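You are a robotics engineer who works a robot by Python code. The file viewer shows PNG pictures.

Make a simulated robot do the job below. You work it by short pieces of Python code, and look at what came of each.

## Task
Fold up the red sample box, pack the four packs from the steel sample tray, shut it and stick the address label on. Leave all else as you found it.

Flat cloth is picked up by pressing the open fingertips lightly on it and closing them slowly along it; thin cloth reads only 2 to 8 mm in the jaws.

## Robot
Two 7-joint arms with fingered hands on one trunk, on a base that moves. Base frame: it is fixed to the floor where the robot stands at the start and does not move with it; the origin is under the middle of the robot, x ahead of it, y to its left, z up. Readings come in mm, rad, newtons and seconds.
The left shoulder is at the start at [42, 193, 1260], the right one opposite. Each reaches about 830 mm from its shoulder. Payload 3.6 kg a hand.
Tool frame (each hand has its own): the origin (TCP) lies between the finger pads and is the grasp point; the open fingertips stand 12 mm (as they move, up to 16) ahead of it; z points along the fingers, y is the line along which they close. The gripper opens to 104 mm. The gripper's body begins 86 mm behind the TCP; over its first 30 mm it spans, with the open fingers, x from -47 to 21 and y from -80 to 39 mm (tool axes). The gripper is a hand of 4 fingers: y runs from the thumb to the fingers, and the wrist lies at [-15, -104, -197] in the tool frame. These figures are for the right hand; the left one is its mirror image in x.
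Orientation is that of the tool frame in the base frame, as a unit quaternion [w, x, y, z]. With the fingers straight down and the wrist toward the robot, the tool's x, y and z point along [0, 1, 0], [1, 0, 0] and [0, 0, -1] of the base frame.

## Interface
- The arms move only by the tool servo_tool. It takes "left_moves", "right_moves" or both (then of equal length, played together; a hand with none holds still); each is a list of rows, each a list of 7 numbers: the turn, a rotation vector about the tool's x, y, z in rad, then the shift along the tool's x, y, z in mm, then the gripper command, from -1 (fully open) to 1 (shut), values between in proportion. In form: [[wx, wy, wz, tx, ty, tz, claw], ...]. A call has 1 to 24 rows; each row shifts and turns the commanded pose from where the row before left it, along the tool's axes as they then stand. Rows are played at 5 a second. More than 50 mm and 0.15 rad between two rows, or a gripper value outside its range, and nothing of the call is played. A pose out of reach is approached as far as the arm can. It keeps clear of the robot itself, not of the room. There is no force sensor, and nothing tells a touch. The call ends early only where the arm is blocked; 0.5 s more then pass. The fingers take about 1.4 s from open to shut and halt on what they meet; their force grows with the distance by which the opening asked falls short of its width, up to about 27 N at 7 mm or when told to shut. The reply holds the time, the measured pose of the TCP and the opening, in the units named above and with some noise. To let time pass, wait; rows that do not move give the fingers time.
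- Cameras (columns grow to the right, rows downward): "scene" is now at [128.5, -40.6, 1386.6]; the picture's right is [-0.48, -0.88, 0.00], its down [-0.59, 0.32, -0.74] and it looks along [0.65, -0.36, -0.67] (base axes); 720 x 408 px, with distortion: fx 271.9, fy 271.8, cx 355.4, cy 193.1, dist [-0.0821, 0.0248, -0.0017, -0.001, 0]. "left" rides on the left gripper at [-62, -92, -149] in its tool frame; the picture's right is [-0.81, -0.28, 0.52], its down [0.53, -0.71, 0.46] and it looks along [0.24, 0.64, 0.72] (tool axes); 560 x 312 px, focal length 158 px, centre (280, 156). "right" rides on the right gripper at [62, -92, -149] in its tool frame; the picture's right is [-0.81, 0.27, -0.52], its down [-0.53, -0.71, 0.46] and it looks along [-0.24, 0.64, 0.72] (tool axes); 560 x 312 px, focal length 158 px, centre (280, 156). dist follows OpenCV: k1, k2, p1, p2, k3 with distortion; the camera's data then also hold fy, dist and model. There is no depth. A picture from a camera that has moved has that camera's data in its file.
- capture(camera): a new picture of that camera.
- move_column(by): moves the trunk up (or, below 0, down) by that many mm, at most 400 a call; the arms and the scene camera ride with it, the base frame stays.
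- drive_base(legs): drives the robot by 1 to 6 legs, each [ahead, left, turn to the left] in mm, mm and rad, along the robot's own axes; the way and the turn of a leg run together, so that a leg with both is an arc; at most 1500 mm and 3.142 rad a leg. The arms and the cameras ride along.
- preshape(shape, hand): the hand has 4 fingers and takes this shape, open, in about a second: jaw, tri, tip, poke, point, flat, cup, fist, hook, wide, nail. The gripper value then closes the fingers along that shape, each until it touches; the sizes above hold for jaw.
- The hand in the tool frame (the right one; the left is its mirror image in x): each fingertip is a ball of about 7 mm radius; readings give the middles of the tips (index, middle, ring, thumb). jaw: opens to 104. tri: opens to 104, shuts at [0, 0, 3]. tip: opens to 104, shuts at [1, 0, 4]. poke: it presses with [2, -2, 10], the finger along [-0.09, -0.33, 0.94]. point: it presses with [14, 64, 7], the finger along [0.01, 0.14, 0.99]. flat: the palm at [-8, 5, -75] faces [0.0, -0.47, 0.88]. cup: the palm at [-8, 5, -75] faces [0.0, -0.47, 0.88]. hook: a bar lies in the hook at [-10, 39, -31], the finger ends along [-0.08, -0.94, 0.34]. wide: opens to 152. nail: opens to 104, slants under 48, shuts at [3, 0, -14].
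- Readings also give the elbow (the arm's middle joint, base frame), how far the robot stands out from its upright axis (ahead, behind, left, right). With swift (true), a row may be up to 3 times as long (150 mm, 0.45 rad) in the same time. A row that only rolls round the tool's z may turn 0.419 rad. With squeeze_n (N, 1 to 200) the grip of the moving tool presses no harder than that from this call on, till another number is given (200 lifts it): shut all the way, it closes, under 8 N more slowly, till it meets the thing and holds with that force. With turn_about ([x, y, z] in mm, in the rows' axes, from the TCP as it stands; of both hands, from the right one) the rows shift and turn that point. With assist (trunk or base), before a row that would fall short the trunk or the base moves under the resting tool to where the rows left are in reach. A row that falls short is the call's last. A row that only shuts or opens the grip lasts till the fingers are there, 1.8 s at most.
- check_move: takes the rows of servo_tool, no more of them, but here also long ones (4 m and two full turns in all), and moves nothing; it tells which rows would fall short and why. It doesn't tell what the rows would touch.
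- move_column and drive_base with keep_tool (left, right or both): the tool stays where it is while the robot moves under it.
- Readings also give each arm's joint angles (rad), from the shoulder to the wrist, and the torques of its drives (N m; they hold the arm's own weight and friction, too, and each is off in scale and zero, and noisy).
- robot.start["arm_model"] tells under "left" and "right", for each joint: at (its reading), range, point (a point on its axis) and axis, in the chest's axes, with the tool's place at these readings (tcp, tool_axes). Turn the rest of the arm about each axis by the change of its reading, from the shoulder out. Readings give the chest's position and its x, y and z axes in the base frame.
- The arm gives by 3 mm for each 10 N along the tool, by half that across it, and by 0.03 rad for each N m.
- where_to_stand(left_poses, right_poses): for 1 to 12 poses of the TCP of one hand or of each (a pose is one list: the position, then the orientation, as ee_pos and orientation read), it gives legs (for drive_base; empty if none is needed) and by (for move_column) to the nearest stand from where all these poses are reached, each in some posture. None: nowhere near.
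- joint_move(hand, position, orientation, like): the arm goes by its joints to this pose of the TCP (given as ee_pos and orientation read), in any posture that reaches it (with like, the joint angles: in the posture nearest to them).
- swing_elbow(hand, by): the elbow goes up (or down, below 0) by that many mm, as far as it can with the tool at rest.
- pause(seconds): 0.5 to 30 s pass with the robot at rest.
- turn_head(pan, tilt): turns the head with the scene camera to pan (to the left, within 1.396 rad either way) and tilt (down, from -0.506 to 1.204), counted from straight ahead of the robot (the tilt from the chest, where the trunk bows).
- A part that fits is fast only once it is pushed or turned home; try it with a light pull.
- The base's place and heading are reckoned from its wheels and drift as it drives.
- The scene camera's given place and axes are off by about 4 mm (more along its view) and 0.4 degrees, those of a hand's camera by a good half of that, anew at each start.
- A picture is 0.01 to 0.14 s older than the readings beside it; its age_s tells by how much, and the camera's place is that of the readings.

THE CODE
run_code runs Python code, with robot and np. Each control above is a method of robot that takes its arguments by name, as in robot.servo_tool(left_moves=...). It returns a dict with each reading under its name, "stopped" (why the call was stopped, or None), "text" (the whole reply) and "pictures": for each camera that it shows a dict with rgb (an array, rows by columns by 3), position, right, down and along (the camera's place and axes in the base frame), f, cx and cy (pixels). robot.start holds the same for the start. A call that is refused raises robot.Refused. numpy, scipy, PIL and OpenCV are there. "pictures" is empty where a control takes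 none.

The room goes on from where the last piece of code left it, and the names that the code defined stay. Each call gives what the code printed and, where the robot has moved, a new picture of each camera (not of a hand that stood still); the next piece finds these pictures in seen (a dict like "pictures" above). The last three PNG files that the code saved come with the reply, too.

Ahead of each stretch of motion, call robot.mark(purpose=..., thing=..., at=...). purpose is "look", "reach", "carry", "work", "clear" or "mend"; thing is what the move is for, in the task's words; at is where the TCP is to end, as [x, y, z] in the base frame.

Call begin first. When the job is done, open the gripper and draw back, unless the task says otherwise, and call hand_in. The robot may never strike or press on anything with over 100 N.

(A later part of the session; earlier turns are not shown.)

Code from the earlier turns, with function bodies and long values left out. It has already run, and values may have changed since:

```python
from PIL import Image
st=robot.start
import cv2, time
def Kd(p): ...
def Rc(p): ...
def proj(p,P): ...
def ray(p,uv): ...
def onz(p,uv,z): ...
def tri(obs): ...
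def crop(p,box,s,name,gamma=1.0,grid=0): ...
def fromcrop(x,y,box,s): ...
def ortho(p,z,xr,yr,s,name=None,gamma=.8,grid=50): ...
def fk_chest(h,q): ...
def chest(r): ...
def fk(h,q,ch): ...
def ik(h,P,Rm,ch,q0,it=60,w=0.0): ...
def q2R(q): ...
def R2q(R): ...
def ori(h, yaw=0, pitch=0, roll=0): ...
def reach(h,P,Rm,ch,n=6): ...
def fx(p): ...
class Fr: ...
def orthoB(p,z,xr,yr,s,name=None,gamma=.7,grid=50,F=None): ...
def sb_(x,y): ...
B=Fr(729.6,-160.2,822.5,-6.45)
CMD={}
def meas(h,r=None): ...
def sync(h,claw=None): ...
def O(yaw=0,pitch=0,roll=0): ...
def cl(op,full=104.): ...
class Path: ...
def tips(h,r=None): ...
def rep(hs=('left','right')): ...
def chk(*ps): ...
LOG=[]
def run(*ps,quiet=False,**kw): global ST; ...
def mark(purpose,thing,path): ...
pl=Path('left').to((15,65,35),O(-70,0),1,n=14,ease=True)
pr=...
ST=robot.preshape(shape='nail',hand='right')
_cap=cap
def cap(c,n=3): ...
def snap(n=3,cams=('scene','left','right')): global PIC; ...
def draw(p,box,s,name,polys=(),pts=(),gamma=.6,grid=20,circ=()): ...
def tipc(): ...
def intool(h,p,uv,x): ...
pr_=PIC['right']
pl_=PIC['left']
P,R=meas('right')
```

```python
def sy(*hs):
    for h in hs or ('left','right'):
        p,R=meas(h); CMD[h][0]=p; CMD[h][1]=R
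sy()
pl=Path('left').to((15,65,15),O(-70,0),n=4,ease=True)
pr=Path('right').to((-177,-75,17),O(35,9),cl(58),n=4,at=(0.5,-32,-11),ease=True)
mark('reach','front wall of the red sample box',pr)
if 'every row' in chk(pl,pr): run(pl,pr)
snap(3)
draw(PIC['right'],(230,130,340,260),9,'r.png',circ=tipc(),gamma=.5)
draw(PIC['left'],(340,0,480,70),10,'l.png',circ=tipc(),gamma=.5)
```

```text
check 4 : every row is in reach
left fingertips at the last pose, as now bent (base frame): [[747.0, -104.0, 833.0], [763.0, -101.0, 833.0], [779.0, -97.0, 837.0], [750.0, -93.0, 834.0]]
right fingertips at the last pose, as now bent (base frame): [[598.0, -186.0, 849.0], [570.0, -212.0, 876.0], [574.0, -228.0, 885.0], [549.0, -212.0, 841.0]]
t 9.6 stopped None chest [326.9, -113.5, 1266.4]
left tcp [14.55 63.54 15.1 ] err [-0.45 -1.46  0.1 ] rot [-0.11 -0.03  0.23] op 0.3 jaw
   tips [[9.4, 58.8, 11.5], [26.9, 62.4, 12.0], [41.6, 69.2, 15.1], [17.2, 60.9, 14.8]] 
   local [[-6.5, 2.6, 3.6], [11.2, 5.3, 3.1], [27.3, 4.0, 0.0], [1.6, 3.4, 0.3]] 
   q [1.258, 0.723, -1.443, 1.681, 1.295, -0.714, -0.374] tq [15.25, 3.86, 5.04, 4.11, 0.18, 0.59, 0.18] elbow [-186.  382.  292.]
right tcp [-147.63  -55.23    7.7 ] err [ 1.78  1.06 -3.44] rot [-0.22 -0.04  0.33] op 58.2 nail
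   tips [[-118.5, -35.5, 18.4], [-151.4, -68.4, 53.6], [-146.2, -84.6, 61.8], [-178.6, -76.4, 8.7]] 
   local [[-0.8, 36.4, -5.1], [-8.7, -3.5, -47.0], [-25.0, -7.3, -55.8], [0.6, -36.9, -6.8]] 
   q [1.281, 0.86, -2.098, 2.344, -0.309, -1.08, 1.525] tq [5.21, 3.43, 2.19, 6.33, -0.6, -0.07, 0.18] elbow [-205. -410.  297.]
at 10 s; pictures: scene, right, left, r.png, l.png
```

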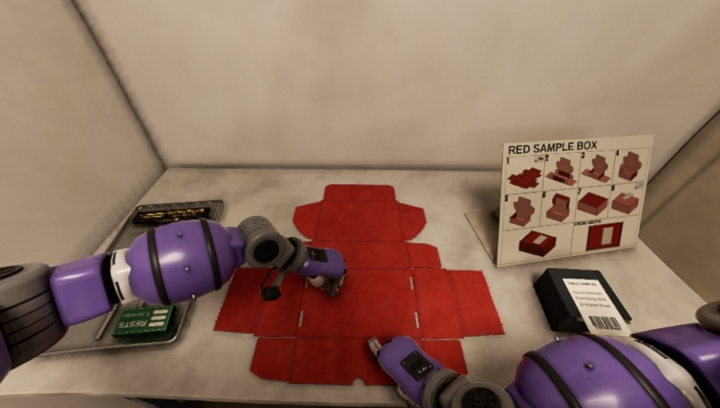

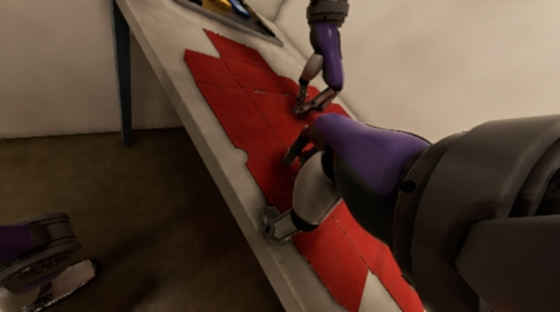

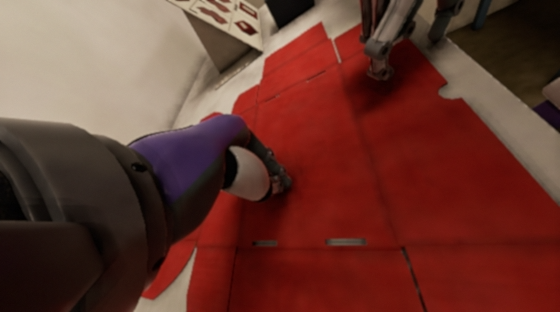

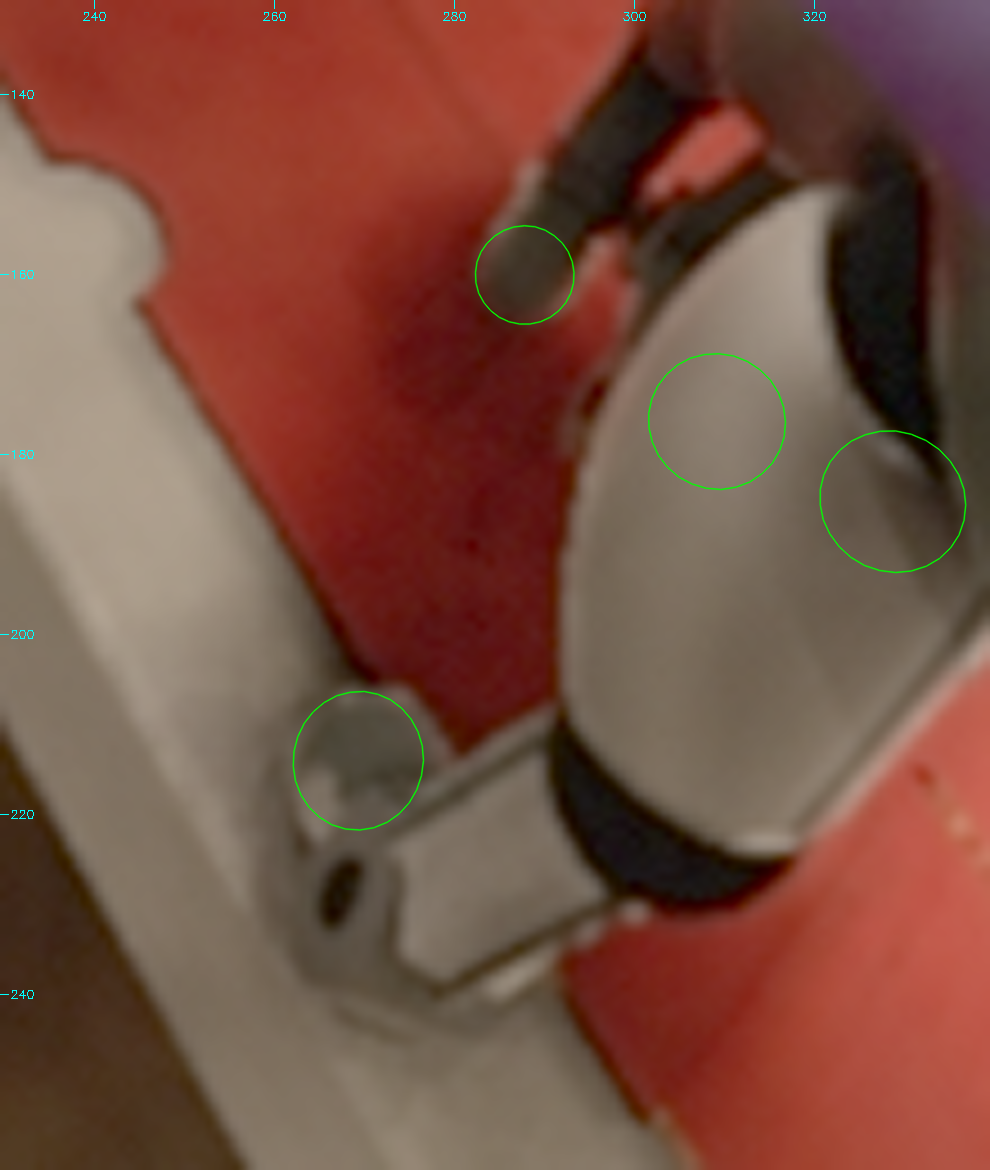

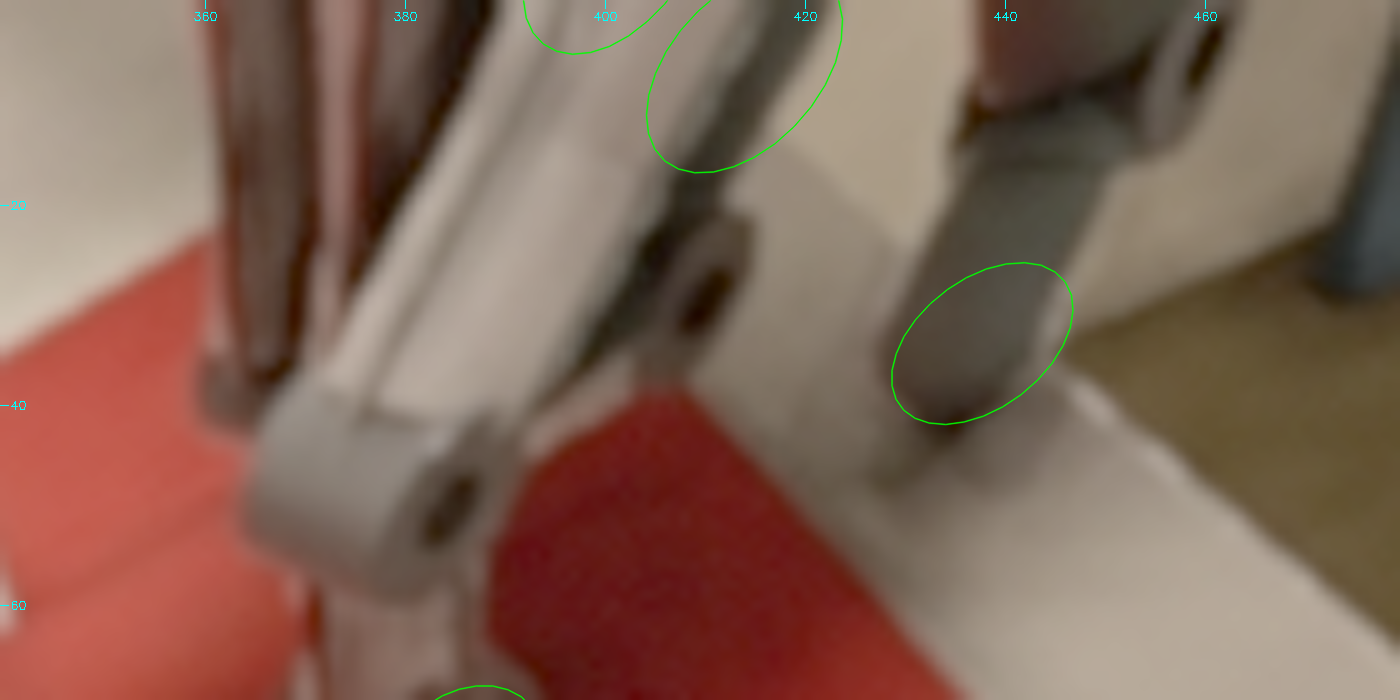

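```python
for h,(p1,R1) in {'left':((15,65,35),O(-70,0)),'right':((-155,-60,40),O(40,20))}.items():
    pm,Rm=meas(h,LOG[-2]); pt,Rt=CMD[h][:2]
    pc,Rcm=B.w(p1),B.R@R1
    CMD[h][0]=pc+Rcm@Rm.T@(pt-pm); CMD[h][1]=Rcm@Rm.T@Rt
rep()
P,R=meas('right')
X,res=tri([(PIC['right'],fromcrop(340,893,(230,130),9)),(PIC['left'],fromcrop(1205,60,(340,0),10))]); print('IP now',R.T@(X-P),res)
X,res=tri([(pr_,fromcrop(265,1060,(230,70),7)),(pl_,fromcrop(1225,95,(380,0),16))]); P0=B.w((-155,-60,40));R0_=B.R@O(40,20); print('IP before',R0_.T@(X-P0),res)
for n,c in {'edge':(250,490),'edge2':(640,1090),'notch':(135,305),'tableedge':(130,680)}.items():
    print(n,[B.b(onz(PIC['right'],fromcrop(*c,(230,130),9),B.o[2]+z))[0] for z in (0,2)])
for n,c in {'edge':(900,620),'shadow':(890,480)}.items():
    print(n,[B.b(onz(PIC['left'],fromcrop(*c,(340,0),10),B.o[2]+z))[0] for z in (0,2)])
```

```text
t 9.6 stopped None chest [326.9, -113.5, 1266.4]
left tcp [14.55 63.54 15.1 ] err [-0.78 -0.28  1.11] rot [-0.33 -0.08  0.23] op 0.3 jaw
   tips [[9.4, 58.8, 11.5], [26.9, 62.4, 12.0], [41.6, 69.2, 15.1], [17.2, 60.9, 14.8]] 
   local [[-6.5, 2.6, 3.6], [11.2, 5.3, 3.1], [27.3, 4.0, 0.0], [1.6, 3.4, 0.3]] 
   q [1.258, 0.723, -1.443, 1.681, 1.295, -0.714, -0.374] tq [15.25, 3.86, 5.04, 4.11, 0.18, 0.59, 0.18] elbow [-186.  382.  292.]
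right tcp [-147.63  -55.23    7.7 ] err [0.38 0.97 0.06] rot [ 0.13  0.15 -0.02] op 58.2 nail
   tips [[-118.5, -35.5, 18.4], [-151.4, -68.4, 53.6], [-146.2, -84.6, 61.8], [-178.6, -76.4, 8.7]] 
   local [[-0.8, 36.4, -5.1], [-8.7, -3.5, -47.0], [-25.0, -7.3, -55.8], [0.6, -36.9, -6.8]] 
   q [1.281, 0.86, -2.098, 2.344, -0.309, -1.08, 1.525] tq [5.21, 3.43, 2.19, 6.33, -0.6, -0.07, 0.18] elbow [-205. -410.  297.]
IP now [  4.57 -54.74 -23.05] [array([0.42, 0.06]), array([0.32, 0.13])]
IP before [  5.1  -46.81 -20.9 ] [array([0.34, 0.03]), array([0.3 , 0.11])]
edge [array([-165.24,  -42.98,    0.  ]), array([-166.82,  -43.39,    2.  ])]
edge2 [array([-162.38, -123.83,    0.  ]), array([-164.  , -123.09,    2.  ])]
notch [array([-165.53,  -14.75,    0.  ]), array([-167.11,  -15.57,    2.  ])]
tableedge [array([-192.24,  -56.16,    0.  ]), array([-193.44,  -56.39,    2.  ])]
edge [array([-163.22,  -50.09,    0.  ]), array([-162.14,  -47.87,    2.  ])]
shadow [array([-170.6 ,  -72.48,    0.  ]), array([-169.42,  -69.97,    2.  ])]
at 10 s; pictures: none, as the robot has not moved
```

```python
TH=(0.6,-30.5,-12.5)
pl=Path('left').to((15,65,9),O(-70,0),n=2)
pr=Path('right').to((-177,-75,6),O(35,8),cl(49),n=2,at=TH).wait(1)
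mark('reach','front wall of the red sample box',pr)
run(pl,pr)
```

```text
t 10.7 stopped None chest [327.8, -112.8, 1265.7]
left tcp [14.24 64.51 12.  ] err [-0.76 -0.49  3.  ] rot [-0.42 -0.22  0.12] op 0.3 jaw
   tips [[9.2, 60.1, 8.4], [26.6, 63.4, 9.0], [41.3, 70.1, 12.1], [16.9, 61.9, 11.7]] 
   local [[-6.3, 2.4, 3.6], [11.2, 5.3, 3.1], [27.3, 4.0, 0.0], [1.6, 3.4, 0.3]] 
   q [1.253, 0.721, -1.442, 1.676, 1.297, -0.705, -0.382] tq [11.42, 4.31, 3.54, 2.44, 0.2, -0.22, 0.13] elbow [-189.  381.  292.]
right tcp [-152.23  -57.26   -3.2 ] err [-1.74 -0.09 -1.07] rot [ 0.05  0.08 -0.31] op 35.3 nail
   tips [[-143.8, -46.9, 14.7], [-156.2, -70.2, 46.2], [-150.8, -86.6, 53.0], [-170.5, -67.8, 7.8]] 
   local [[3.7, 15.2, -15.9], [-8.3, -3.7, -50.4], [-24.8, -7.6, -57.8], [1.8, -19.3, -13.8]] 
   q [1.251, 0.85, -2.096, 2.316, -0.318, -1.073, 1.539] tq [5.55, 3.87, 2.97, 6.06, -1.18, -0.2, 0.18] elbow [-209. -408.  296.]
at 11 s; pictures: scene, right
```

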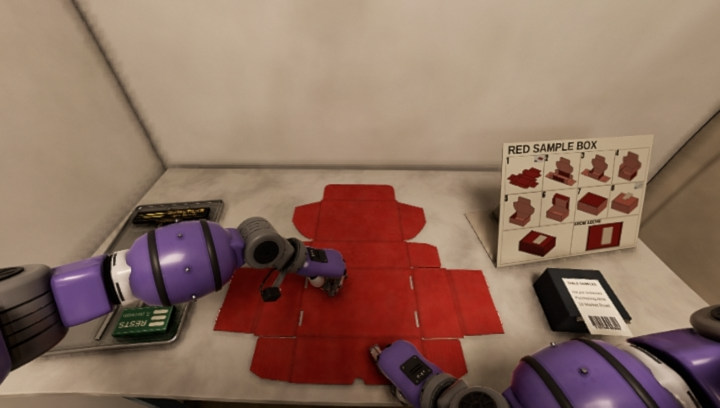

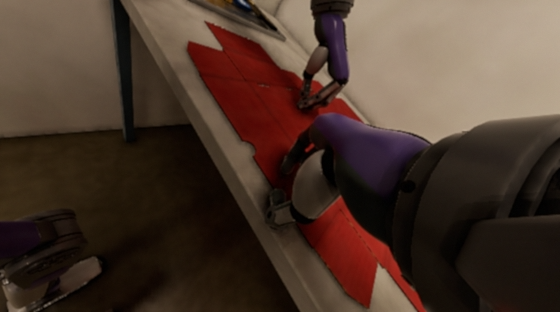

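```python
def settle(t=.5):
    global ST
    ST=robot.pause(seconds=t)
settle(); rep()
snap(3)
draw(PIC['right'],(230,130,340,260),9,'r.png',circ=tipc(),gamma=.5)
draw(PIC['left'],(350,0,480,90),11,'l.png',circ=tipc(),gamma=.5)
```

```text
t 11.4 stopped None chest [328.0, -112.7, 1265.8]
left tcp [14.23 64.61 12.1 ] err [-0.77 -0.39  3.1 ] rot [-0.42 -0.22  0.12] op 0.3 jaw
   tips [[9.2, 60.2, 8.5], [26.6, 63.5, 9.1], [41.2, 70.2, 12.2], [16.9, 62.0, 11.8]] 
   local [[-6.3, 2.4, 3.6], [11.2, 5.3, 3.1], [27.3, 4.0, 0.0], [1.6, 3.4, 0.3]] 
   q [1.253, 0.723, -1.442, 1.676, 1.297, -0.705, -0.382] tq [11.82, 4.24, 3.77, 2.41, 0.03, -0.14, 0.05] elbow [-189.  381.  292.]
right tcp [-152.07  -56.94   -1.7 ] err [-1.58  0.23  0.43] rot [ 0.21 -0.12 -0.31] op 49.4 nail
   tips [[-128.1, -38.8, 15.6], [-155.6, -70.7, 43.8], [-150.0, -85.9, 51.3], [-181.0, -76.4, 7.0]] 
   local [[1.3, 32.2, -12.8], [-9.2, -4.1, -46.6], [-24.9, -7.0, -54.6], [0.5, -33.2, -13.6]] 
   q [1.253, 0.852, -2.094, 2.316, -0.319, -1.073, 1.539] tq [5.19, 3.72, 2.25, 6.49, -0.65, 0.04, 0.16] elbow [-209. -408.  296.]
at 13 s; pictures: scene, right, r.png, l.png
```

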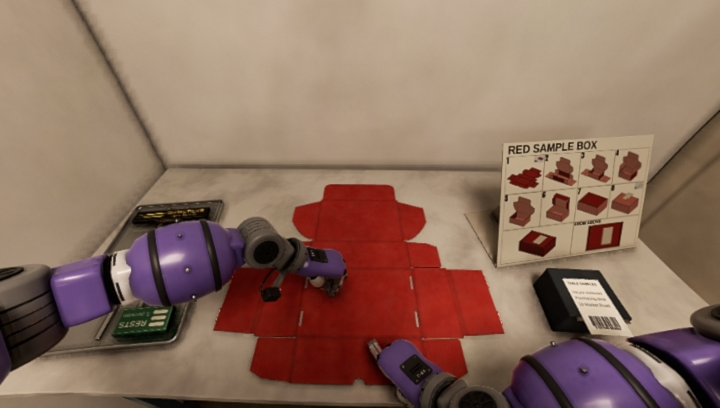

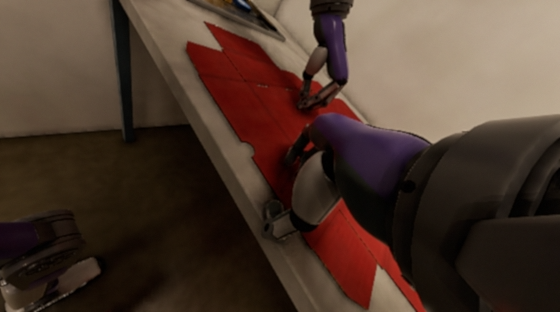

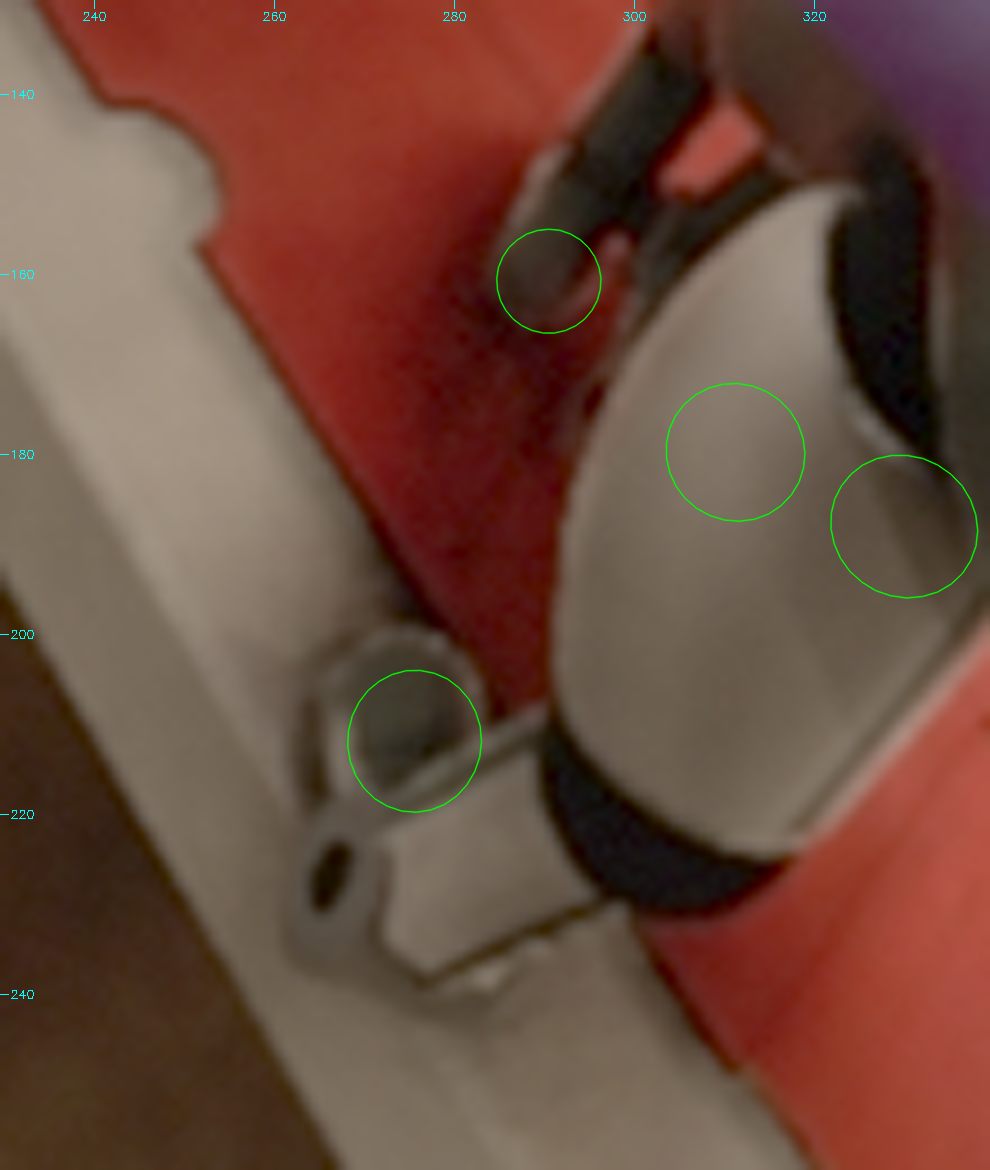

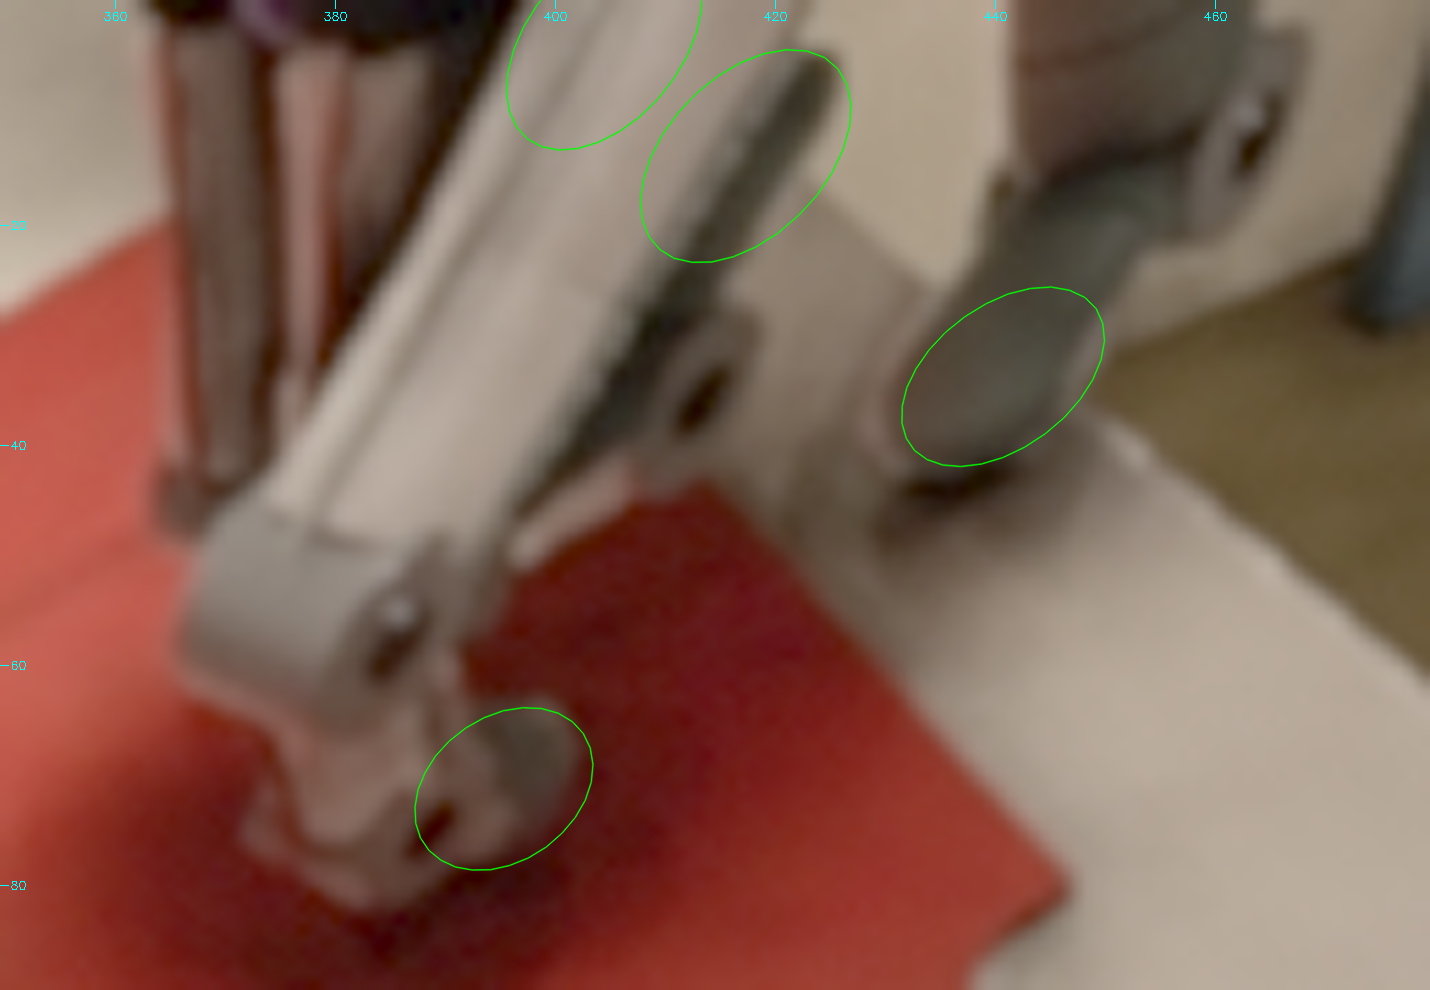

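```python
pr=Path('right').by((1,0,-2),n=1).by((11,3,0),n=4).wait(1)
mark('work','front wall of the red sample box',pr)
run(pr)
def closeR(box=(230,130,340,260),lbox=(350,0,480,90)):
    snap(3)
    draw(PIC['right'],box,9,'r.png',circ=tipc(),gamma=.5)
    draw(PIC['left'],lbox,11,'l.png',circ=tipc(),gamma=.5)
closeR()
```

```text
t 14.0 stopped None chest [327.6, -112.9, 1265.8]
right tcp [-140.62  -54.04   -2.1 ] err [-2.13  0.13  2.03] rot [ 0.15  0.03 -0.15] op 49.3 nail
   tips [[-116.6, -35.8, 15.1], [-144.0, -67.7, 43.4], [-138.3, -82.9, 50.9], [-169.4, -73.5, 6.7]] 
   local [[1.3, 32.2, -12.8], [-9.2, -4.1, -46.6], [-24.9, -7.0, -54.6], [0.5, -33.2, -13.6]] 
   q [1.271, 0.84, -2.075, 2.288, -0.281, -1.049, 1.532] tq [5.78, 2.39, 2.83, 4.51, -0.74, -0.05, 0.14] elbow [-203. -403.  294.]
at 15 s; pictures: scene, right, r.png, l.png
```

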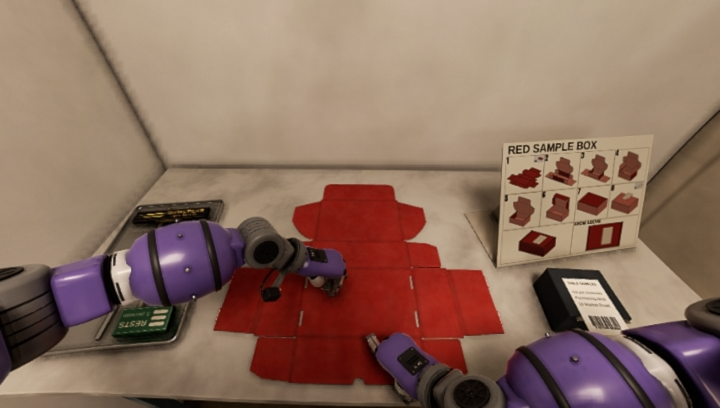

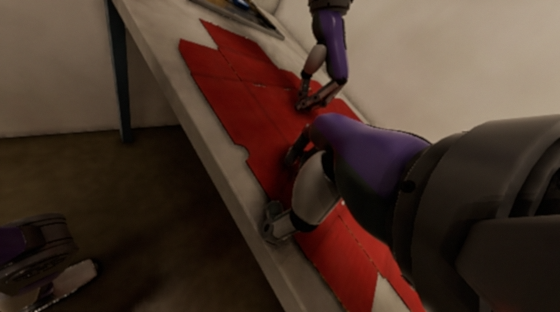

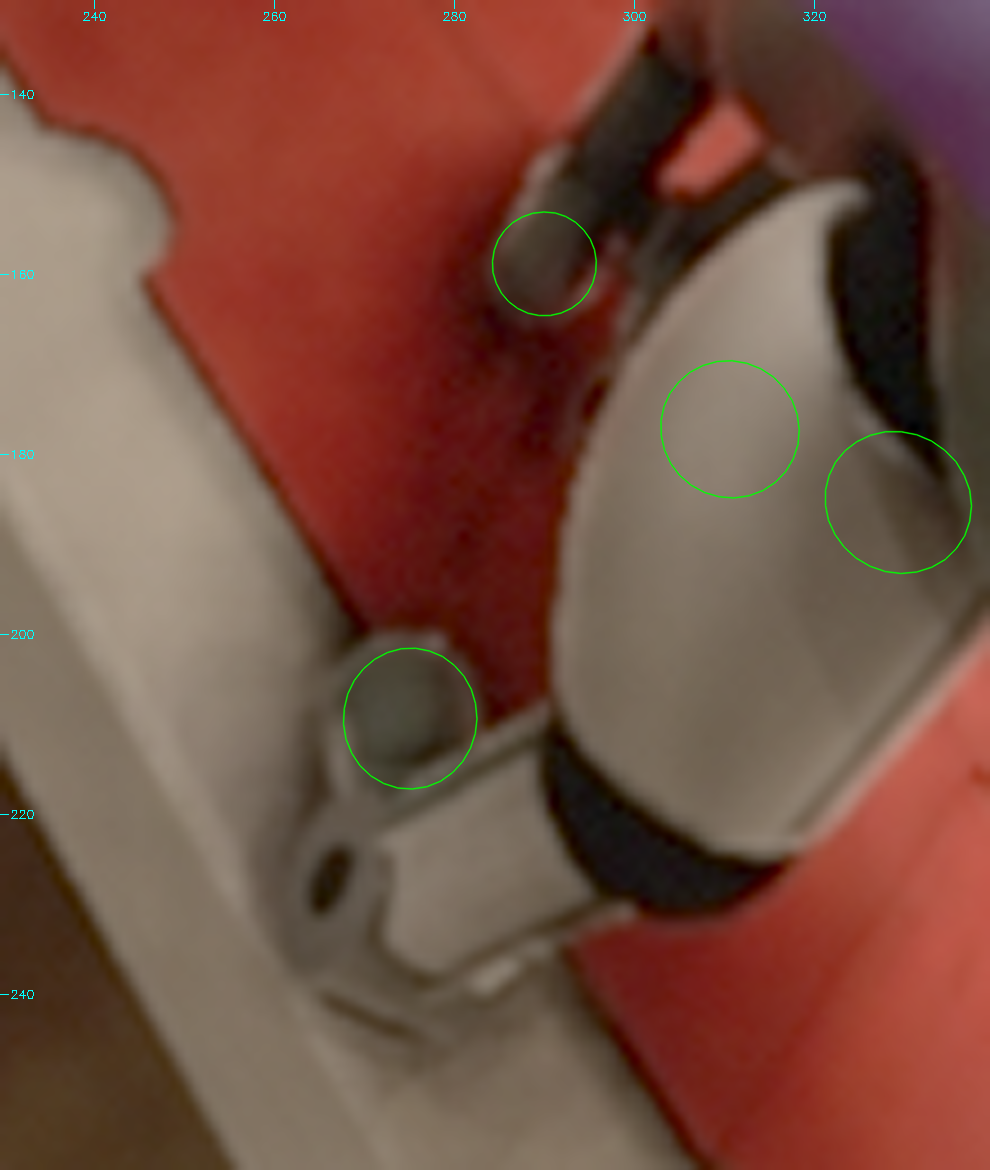

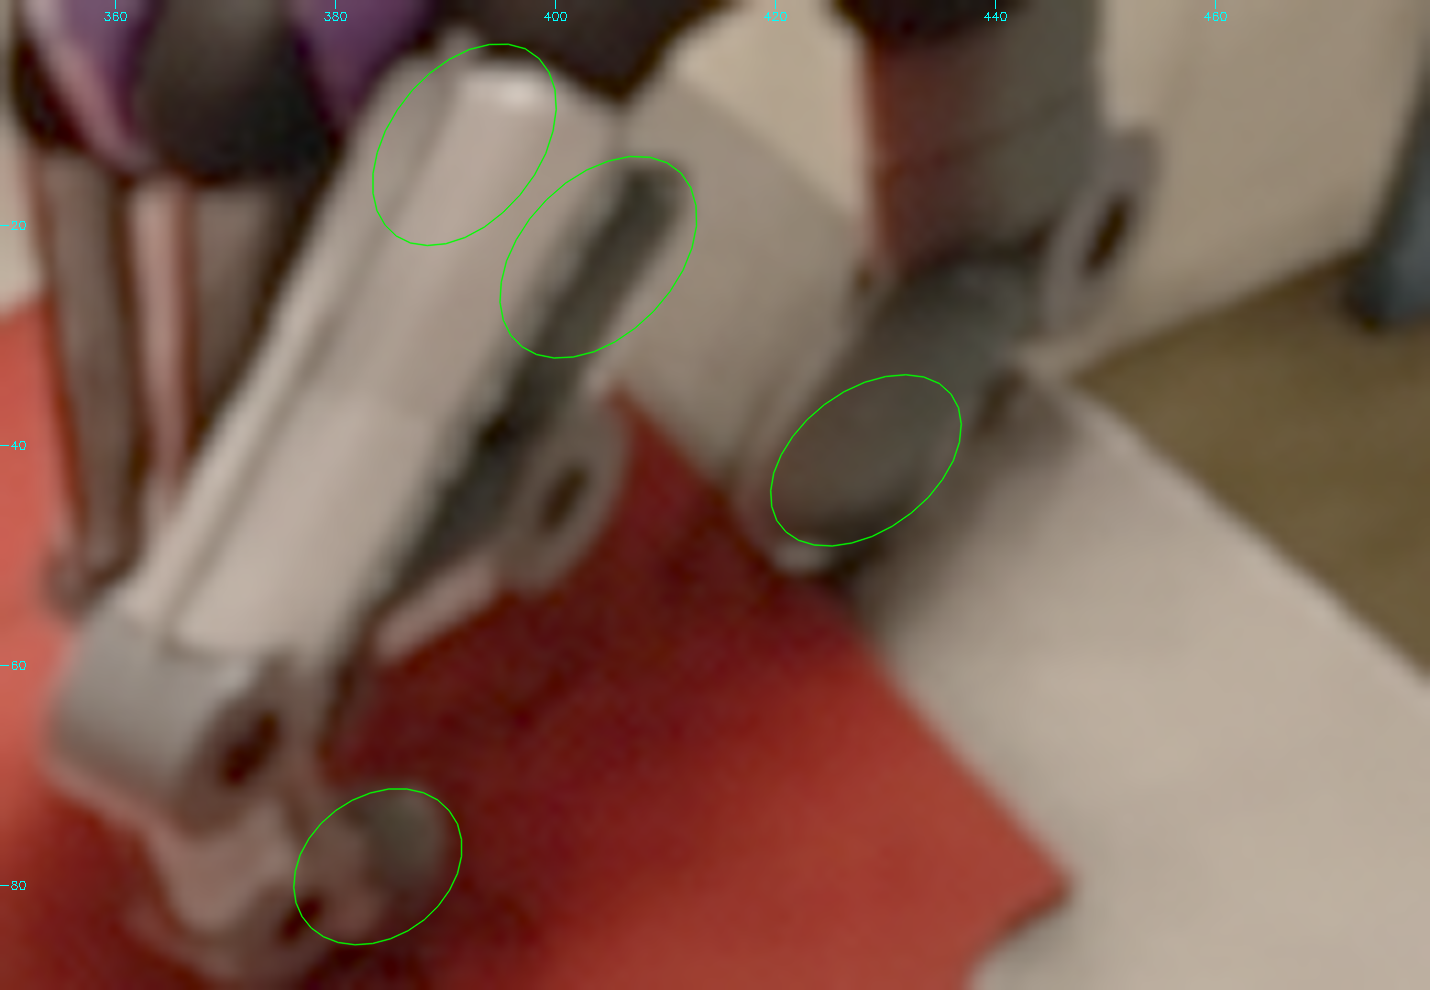

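```python
pr=Path('right').by((4,1,0),n=2).wait(1)
run(pr); rep(['left'])
closeR()
```

```text
t 18.0 stopped None chest [327.5, -112.9, 1265.8]
right tcp [-136.14  -53.63   -4.  ] err [-1.65 -0.46  0.13] rot [ 0.09  0.18 -0.15] op 49.3 nail
   tips [[-112.1, -35.4, 13.1], [-139.4, -67.3, 41.6], [-133.7, -82.5, 49.0], [-164.9, -73.1, 4.9]] 
   local [[1.3, 32.2, -12.8], [-9.2, -4.1, -46.6], [-24.9, -7.0, -54.6], [0.5, -33.2, -13.6]] 
   q [1.276, 0.836, -2.07, 2.283, -0.267, -1.044, 1.529] tq [6.59, 2.39, 3.03, 3.88, -0.98, -0.05, 0.04] elbow [-202. -403.  295.]
t 18.0 stopped None chest [327.5, -112.9, 1265.8]
left tcp [14.2  64.91 12.1 ] err [-0.8  -0.09  3.1 ] rot [-0.28 -0.3   0.12] op 0.3 jaw
   tips [[9.1, 60.5, 8.5], [26.6, 63.8, 9.1], [41.2, 70.5, 12.2], [16.9, 62.3, 11.8]] 
   local [[-6.3, 2.4, 3.6], [11.2, 5.3, 3.1], [27.3, 4.0, 0.0], [1.6, 3.4, 0.3]] 
   q [1.253, 0.723, -1.443, 1.674, 1.297, -0.707, -0.382] tq [11.77, 3.87, 3.71, 3.19, 0.23, 0.09, 0.1] elbow [-189.  381.  292.]
at 18 s; pictures: scene, right, r.png, l.png
```

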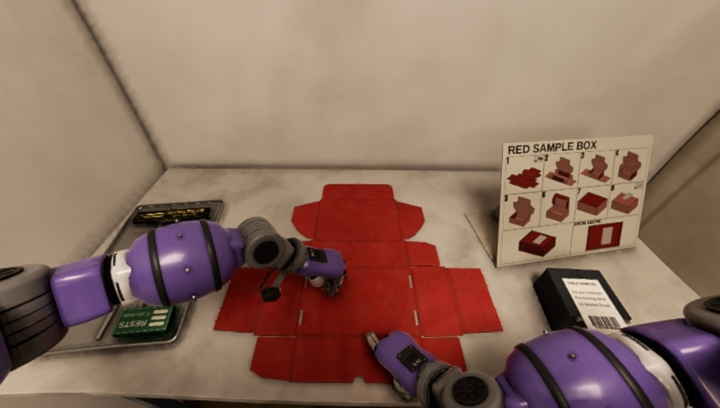

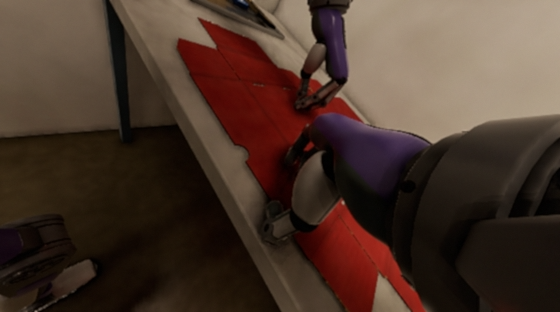

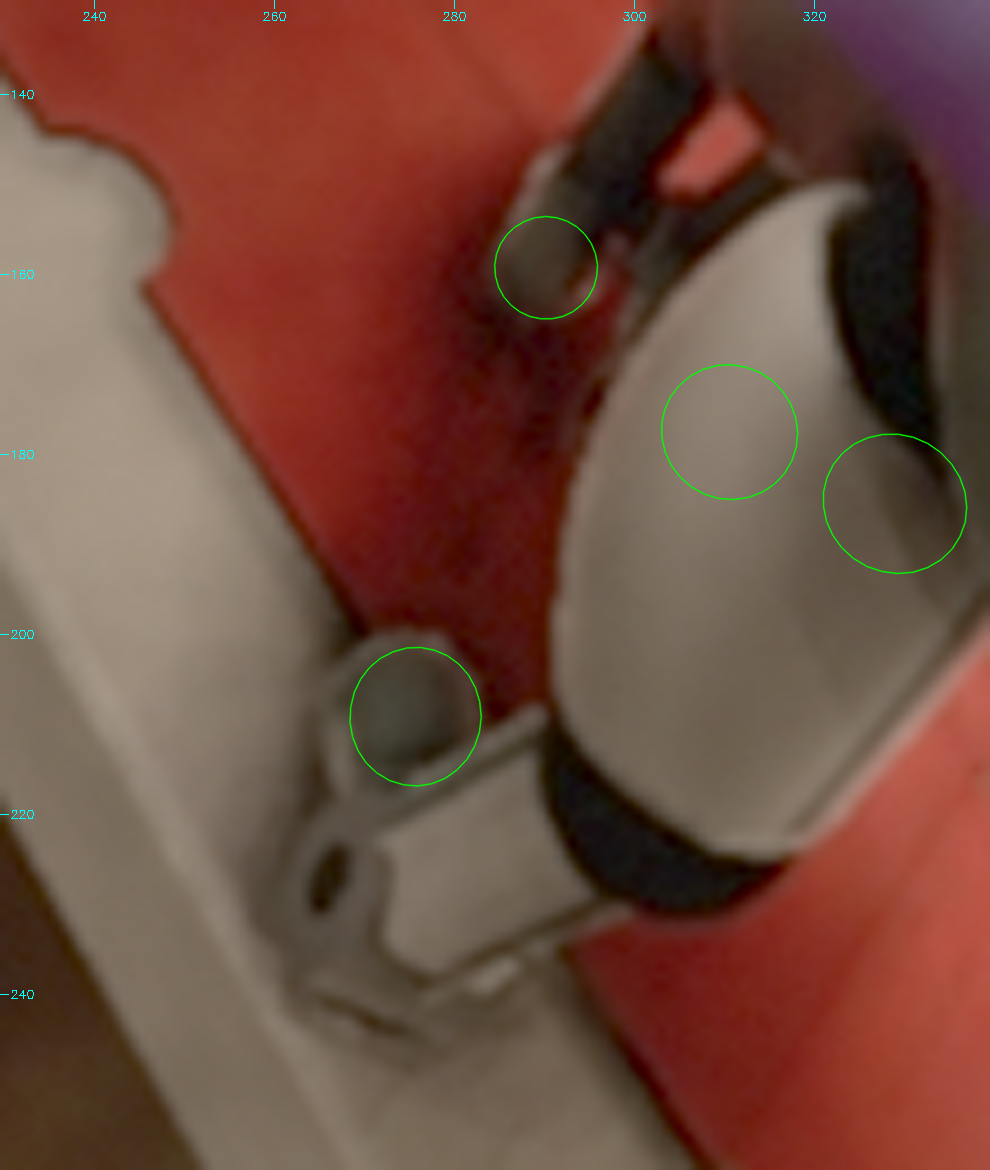

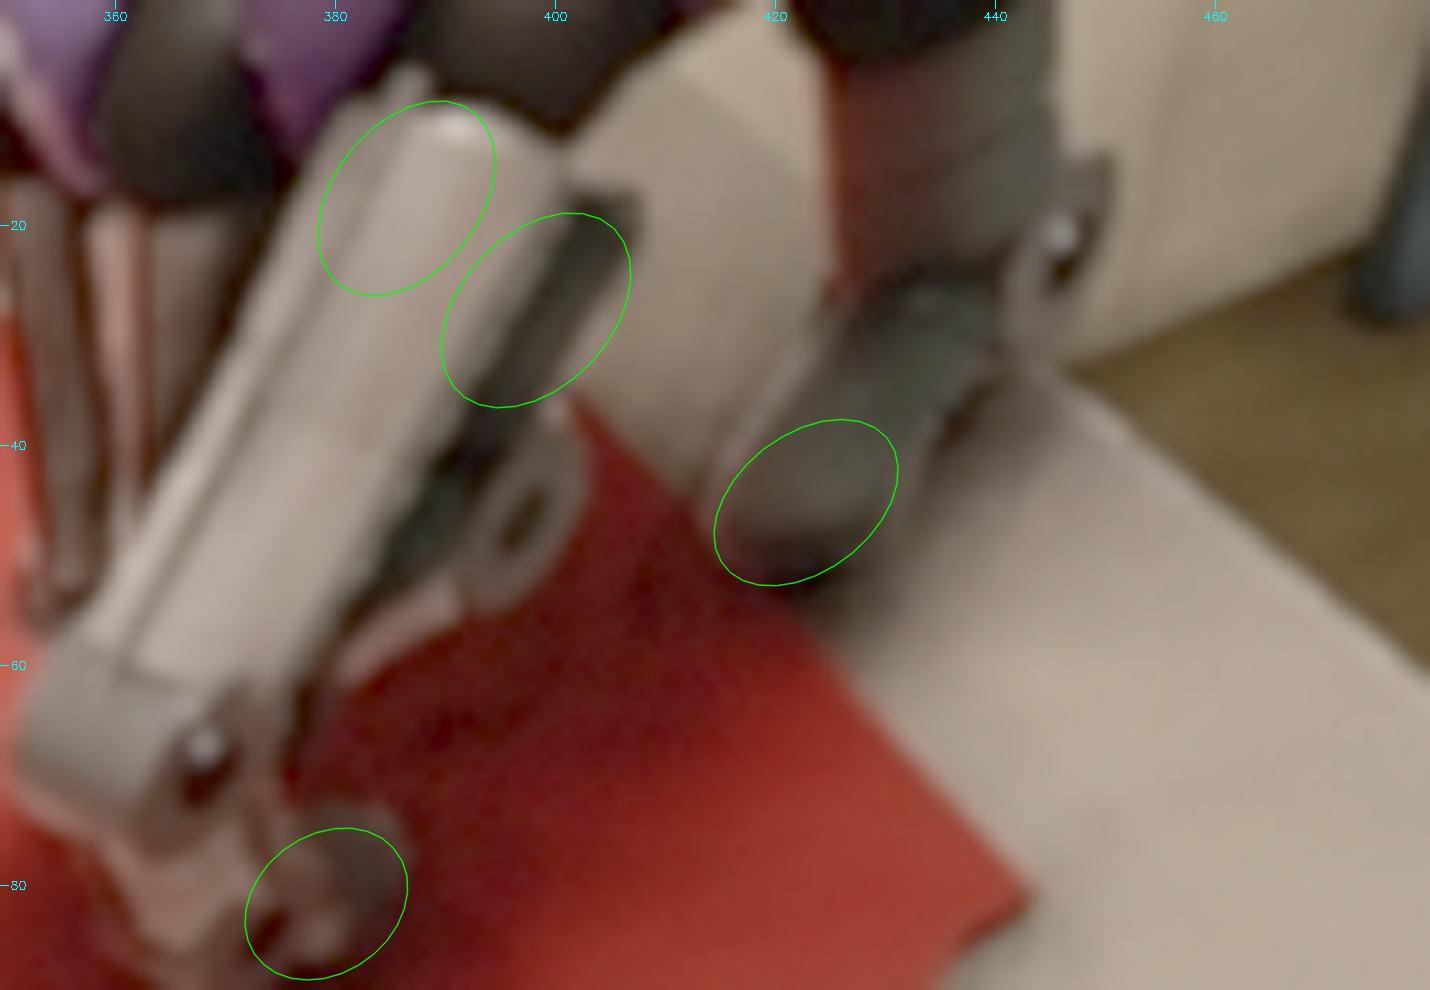

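```python
LOG.insert(0,{k:v for k,v in st.items() if k not in('pictures','arm_model')})
def force(h,r1,r0,at=(0,0,0)):
    p,R,pts,axs=fk(h,r1[h+'_joint angles'],chest(r1)); c=p+R@np.array(at)
    J=np.cross(axs,c-pts)/1000
    d=np.array(r1[h+'_joint torques'])-np.array(r0[h+'_joint torques'])
    W=1/np.array([.6,.6,.5,.5,.15,.12,.08])
    F,res,_,_=np.linalg.lstsq(J*W[:,None],-d*W,rcond=None)
    return F@B.R,(d+J@F).round(2)
for i in range(2,len(LOG)):
    print(LOG[i]['time'],'R',*force('right',LOG[i],LOG[2],TH),'L',*force('left',LOG[i],LOG[2]))
for r_ in LOG:
    for h in ('left','right'):
        p,R,_,_=fk(h,r_[h+'_joint angles'],chest(r_)); print(h,B.b(meas(h,r_)[0]),B.b(p),end=' | ')
    print()
```

```text
9.6 R [0. 0. 0.] [0. 0. 0. 0. 0. 0. 0.] L [0. 0. 0.] [0. 0. 0. 0. 0. 0. 0.]
10.7 R [-2.13 -0.55 -0.69] [-0.73  0.51 -0.23 -0.04 -0.2   0.02  0.01] L [ 1.14 -0.36  6.07] [-0.91 -0.14  1.03 -0.71  0.14 -0.02 -0.02]
14.0 R [-4.03 -3.63  6.7 ] [ 0.27 -0.35  0.12  0.03  0.08  0.01 -0.06] L [0.83 0.49 6.17] [-1.28 -0.65  1.63 -0.58  0.1  -0.09 -0.09]
18.0 R [-5.83 -4.52  8.01] [ 0.61 -0.24 -0.15 -0.01  0.03  0.1  -0.15] L [0.6  0.86 5.77] [-0.9   0.1   0.82 -0.27  0.11 -0.   -0.07]
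left [-260.2   125.97  219.9 ] [-260.9   127.79  220.62] | right [-397.14 -318.43  235.4 ] [-396.97 -316.4   236.25] | 
left [14.65 66.27 36.  ] [14.26 65.22 36.42] | right [-156.32  -60.24   43.5 ] [-156.7   -60.97   43.56] | 
left [14.55 63.54 15.1 ] [13.39 64.72 13.97] | right [-147.63  -55.23    7.7 ] [-148.05  -55.32    8.71] | 
left [14.24 64.51 12.  ] [14.82 64.58 11.84] | right [-152.23  -57.26   -3.2 ] [-152.77  -54.94   -3.84] | 
left [14.13 64.6  12.1 ] [14.63 65.67 11.62] | right [-140.62  -54.04   -2.1 ] [-137.76  -53.15   -3.83] | 
left [14.2  64.91 12.1 ] [14.81 66.62 11.12] | right [-136.14  -53.63   -4.  ] [-135.32  -51.99   -3.69] |
at 18 s; pictures: none, as the robot has not moved
```

```python
pl=Path('left').by((0,0,-3),n=1)
pr=Path('right').wait(1).by((0.5,0,4),n=1).by((1,0,5),n=1).by((1.5,0,5),n=1).wait(1)
mark('work','front wall of the red sample box',pr)
run(pl,pr)
closeR()
```

```text
t 19.6 stopped None chest [327.3, -112.9, 1266.0]
left tcp [14.55 64.44 11.4 ] err [-0.45 -0.56  5.4 ] rot [-0.53 -0.24  0.12] op 0.3 jaw
   tips [[9.2, 61.0, 8.2], [26.9, 63.3, 8.4], [41.6, 70.1, 11.5], [17.2, 61.8, 11.1]] 
   local [[-6.2, 1.4, 3.2], [11.2, 5.3, 3.1], [27.3, 4.0, 0.0], [1.6, 3.4, 0.3]] 
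   q [1.251, 0.719, -1.442, 1.667, 1.304, -0.703, -0.391] tq [9.15, 4.41, 2.74, 1.35, -0.15, -0.49, 0.07] elbow [-186.  382.  290.]
right tcp [-134.6   -54.77    8.2 ] err [-3.11 -1.6  -1.67] rot [ 0.17 -0.23 -0.32] op 48.8 nail
   tips [[-110.7, -36.6, 25.5], [-138.2, -68.5, 53.7], [-132.6, -83.7, 61.2], [-163.1, -72.7, 17.9]] 
   local [[1.3, 32.2, -12.8], [-9.2, -4.1, -46.6], [-24.9, -7.0, -54.6], [1.5, -31.9, -14.4]] 
   q [1.312, 0.845, -2.079, 2.314, -0.243, -1.054, 1.525] tq [7.24, 1.76, 4.09, 6.1, -1.36, -0.02, 0.16] elbow [-199. -404.  303.]
at 20 s; pictures: scene, right, r.png, l.png
```

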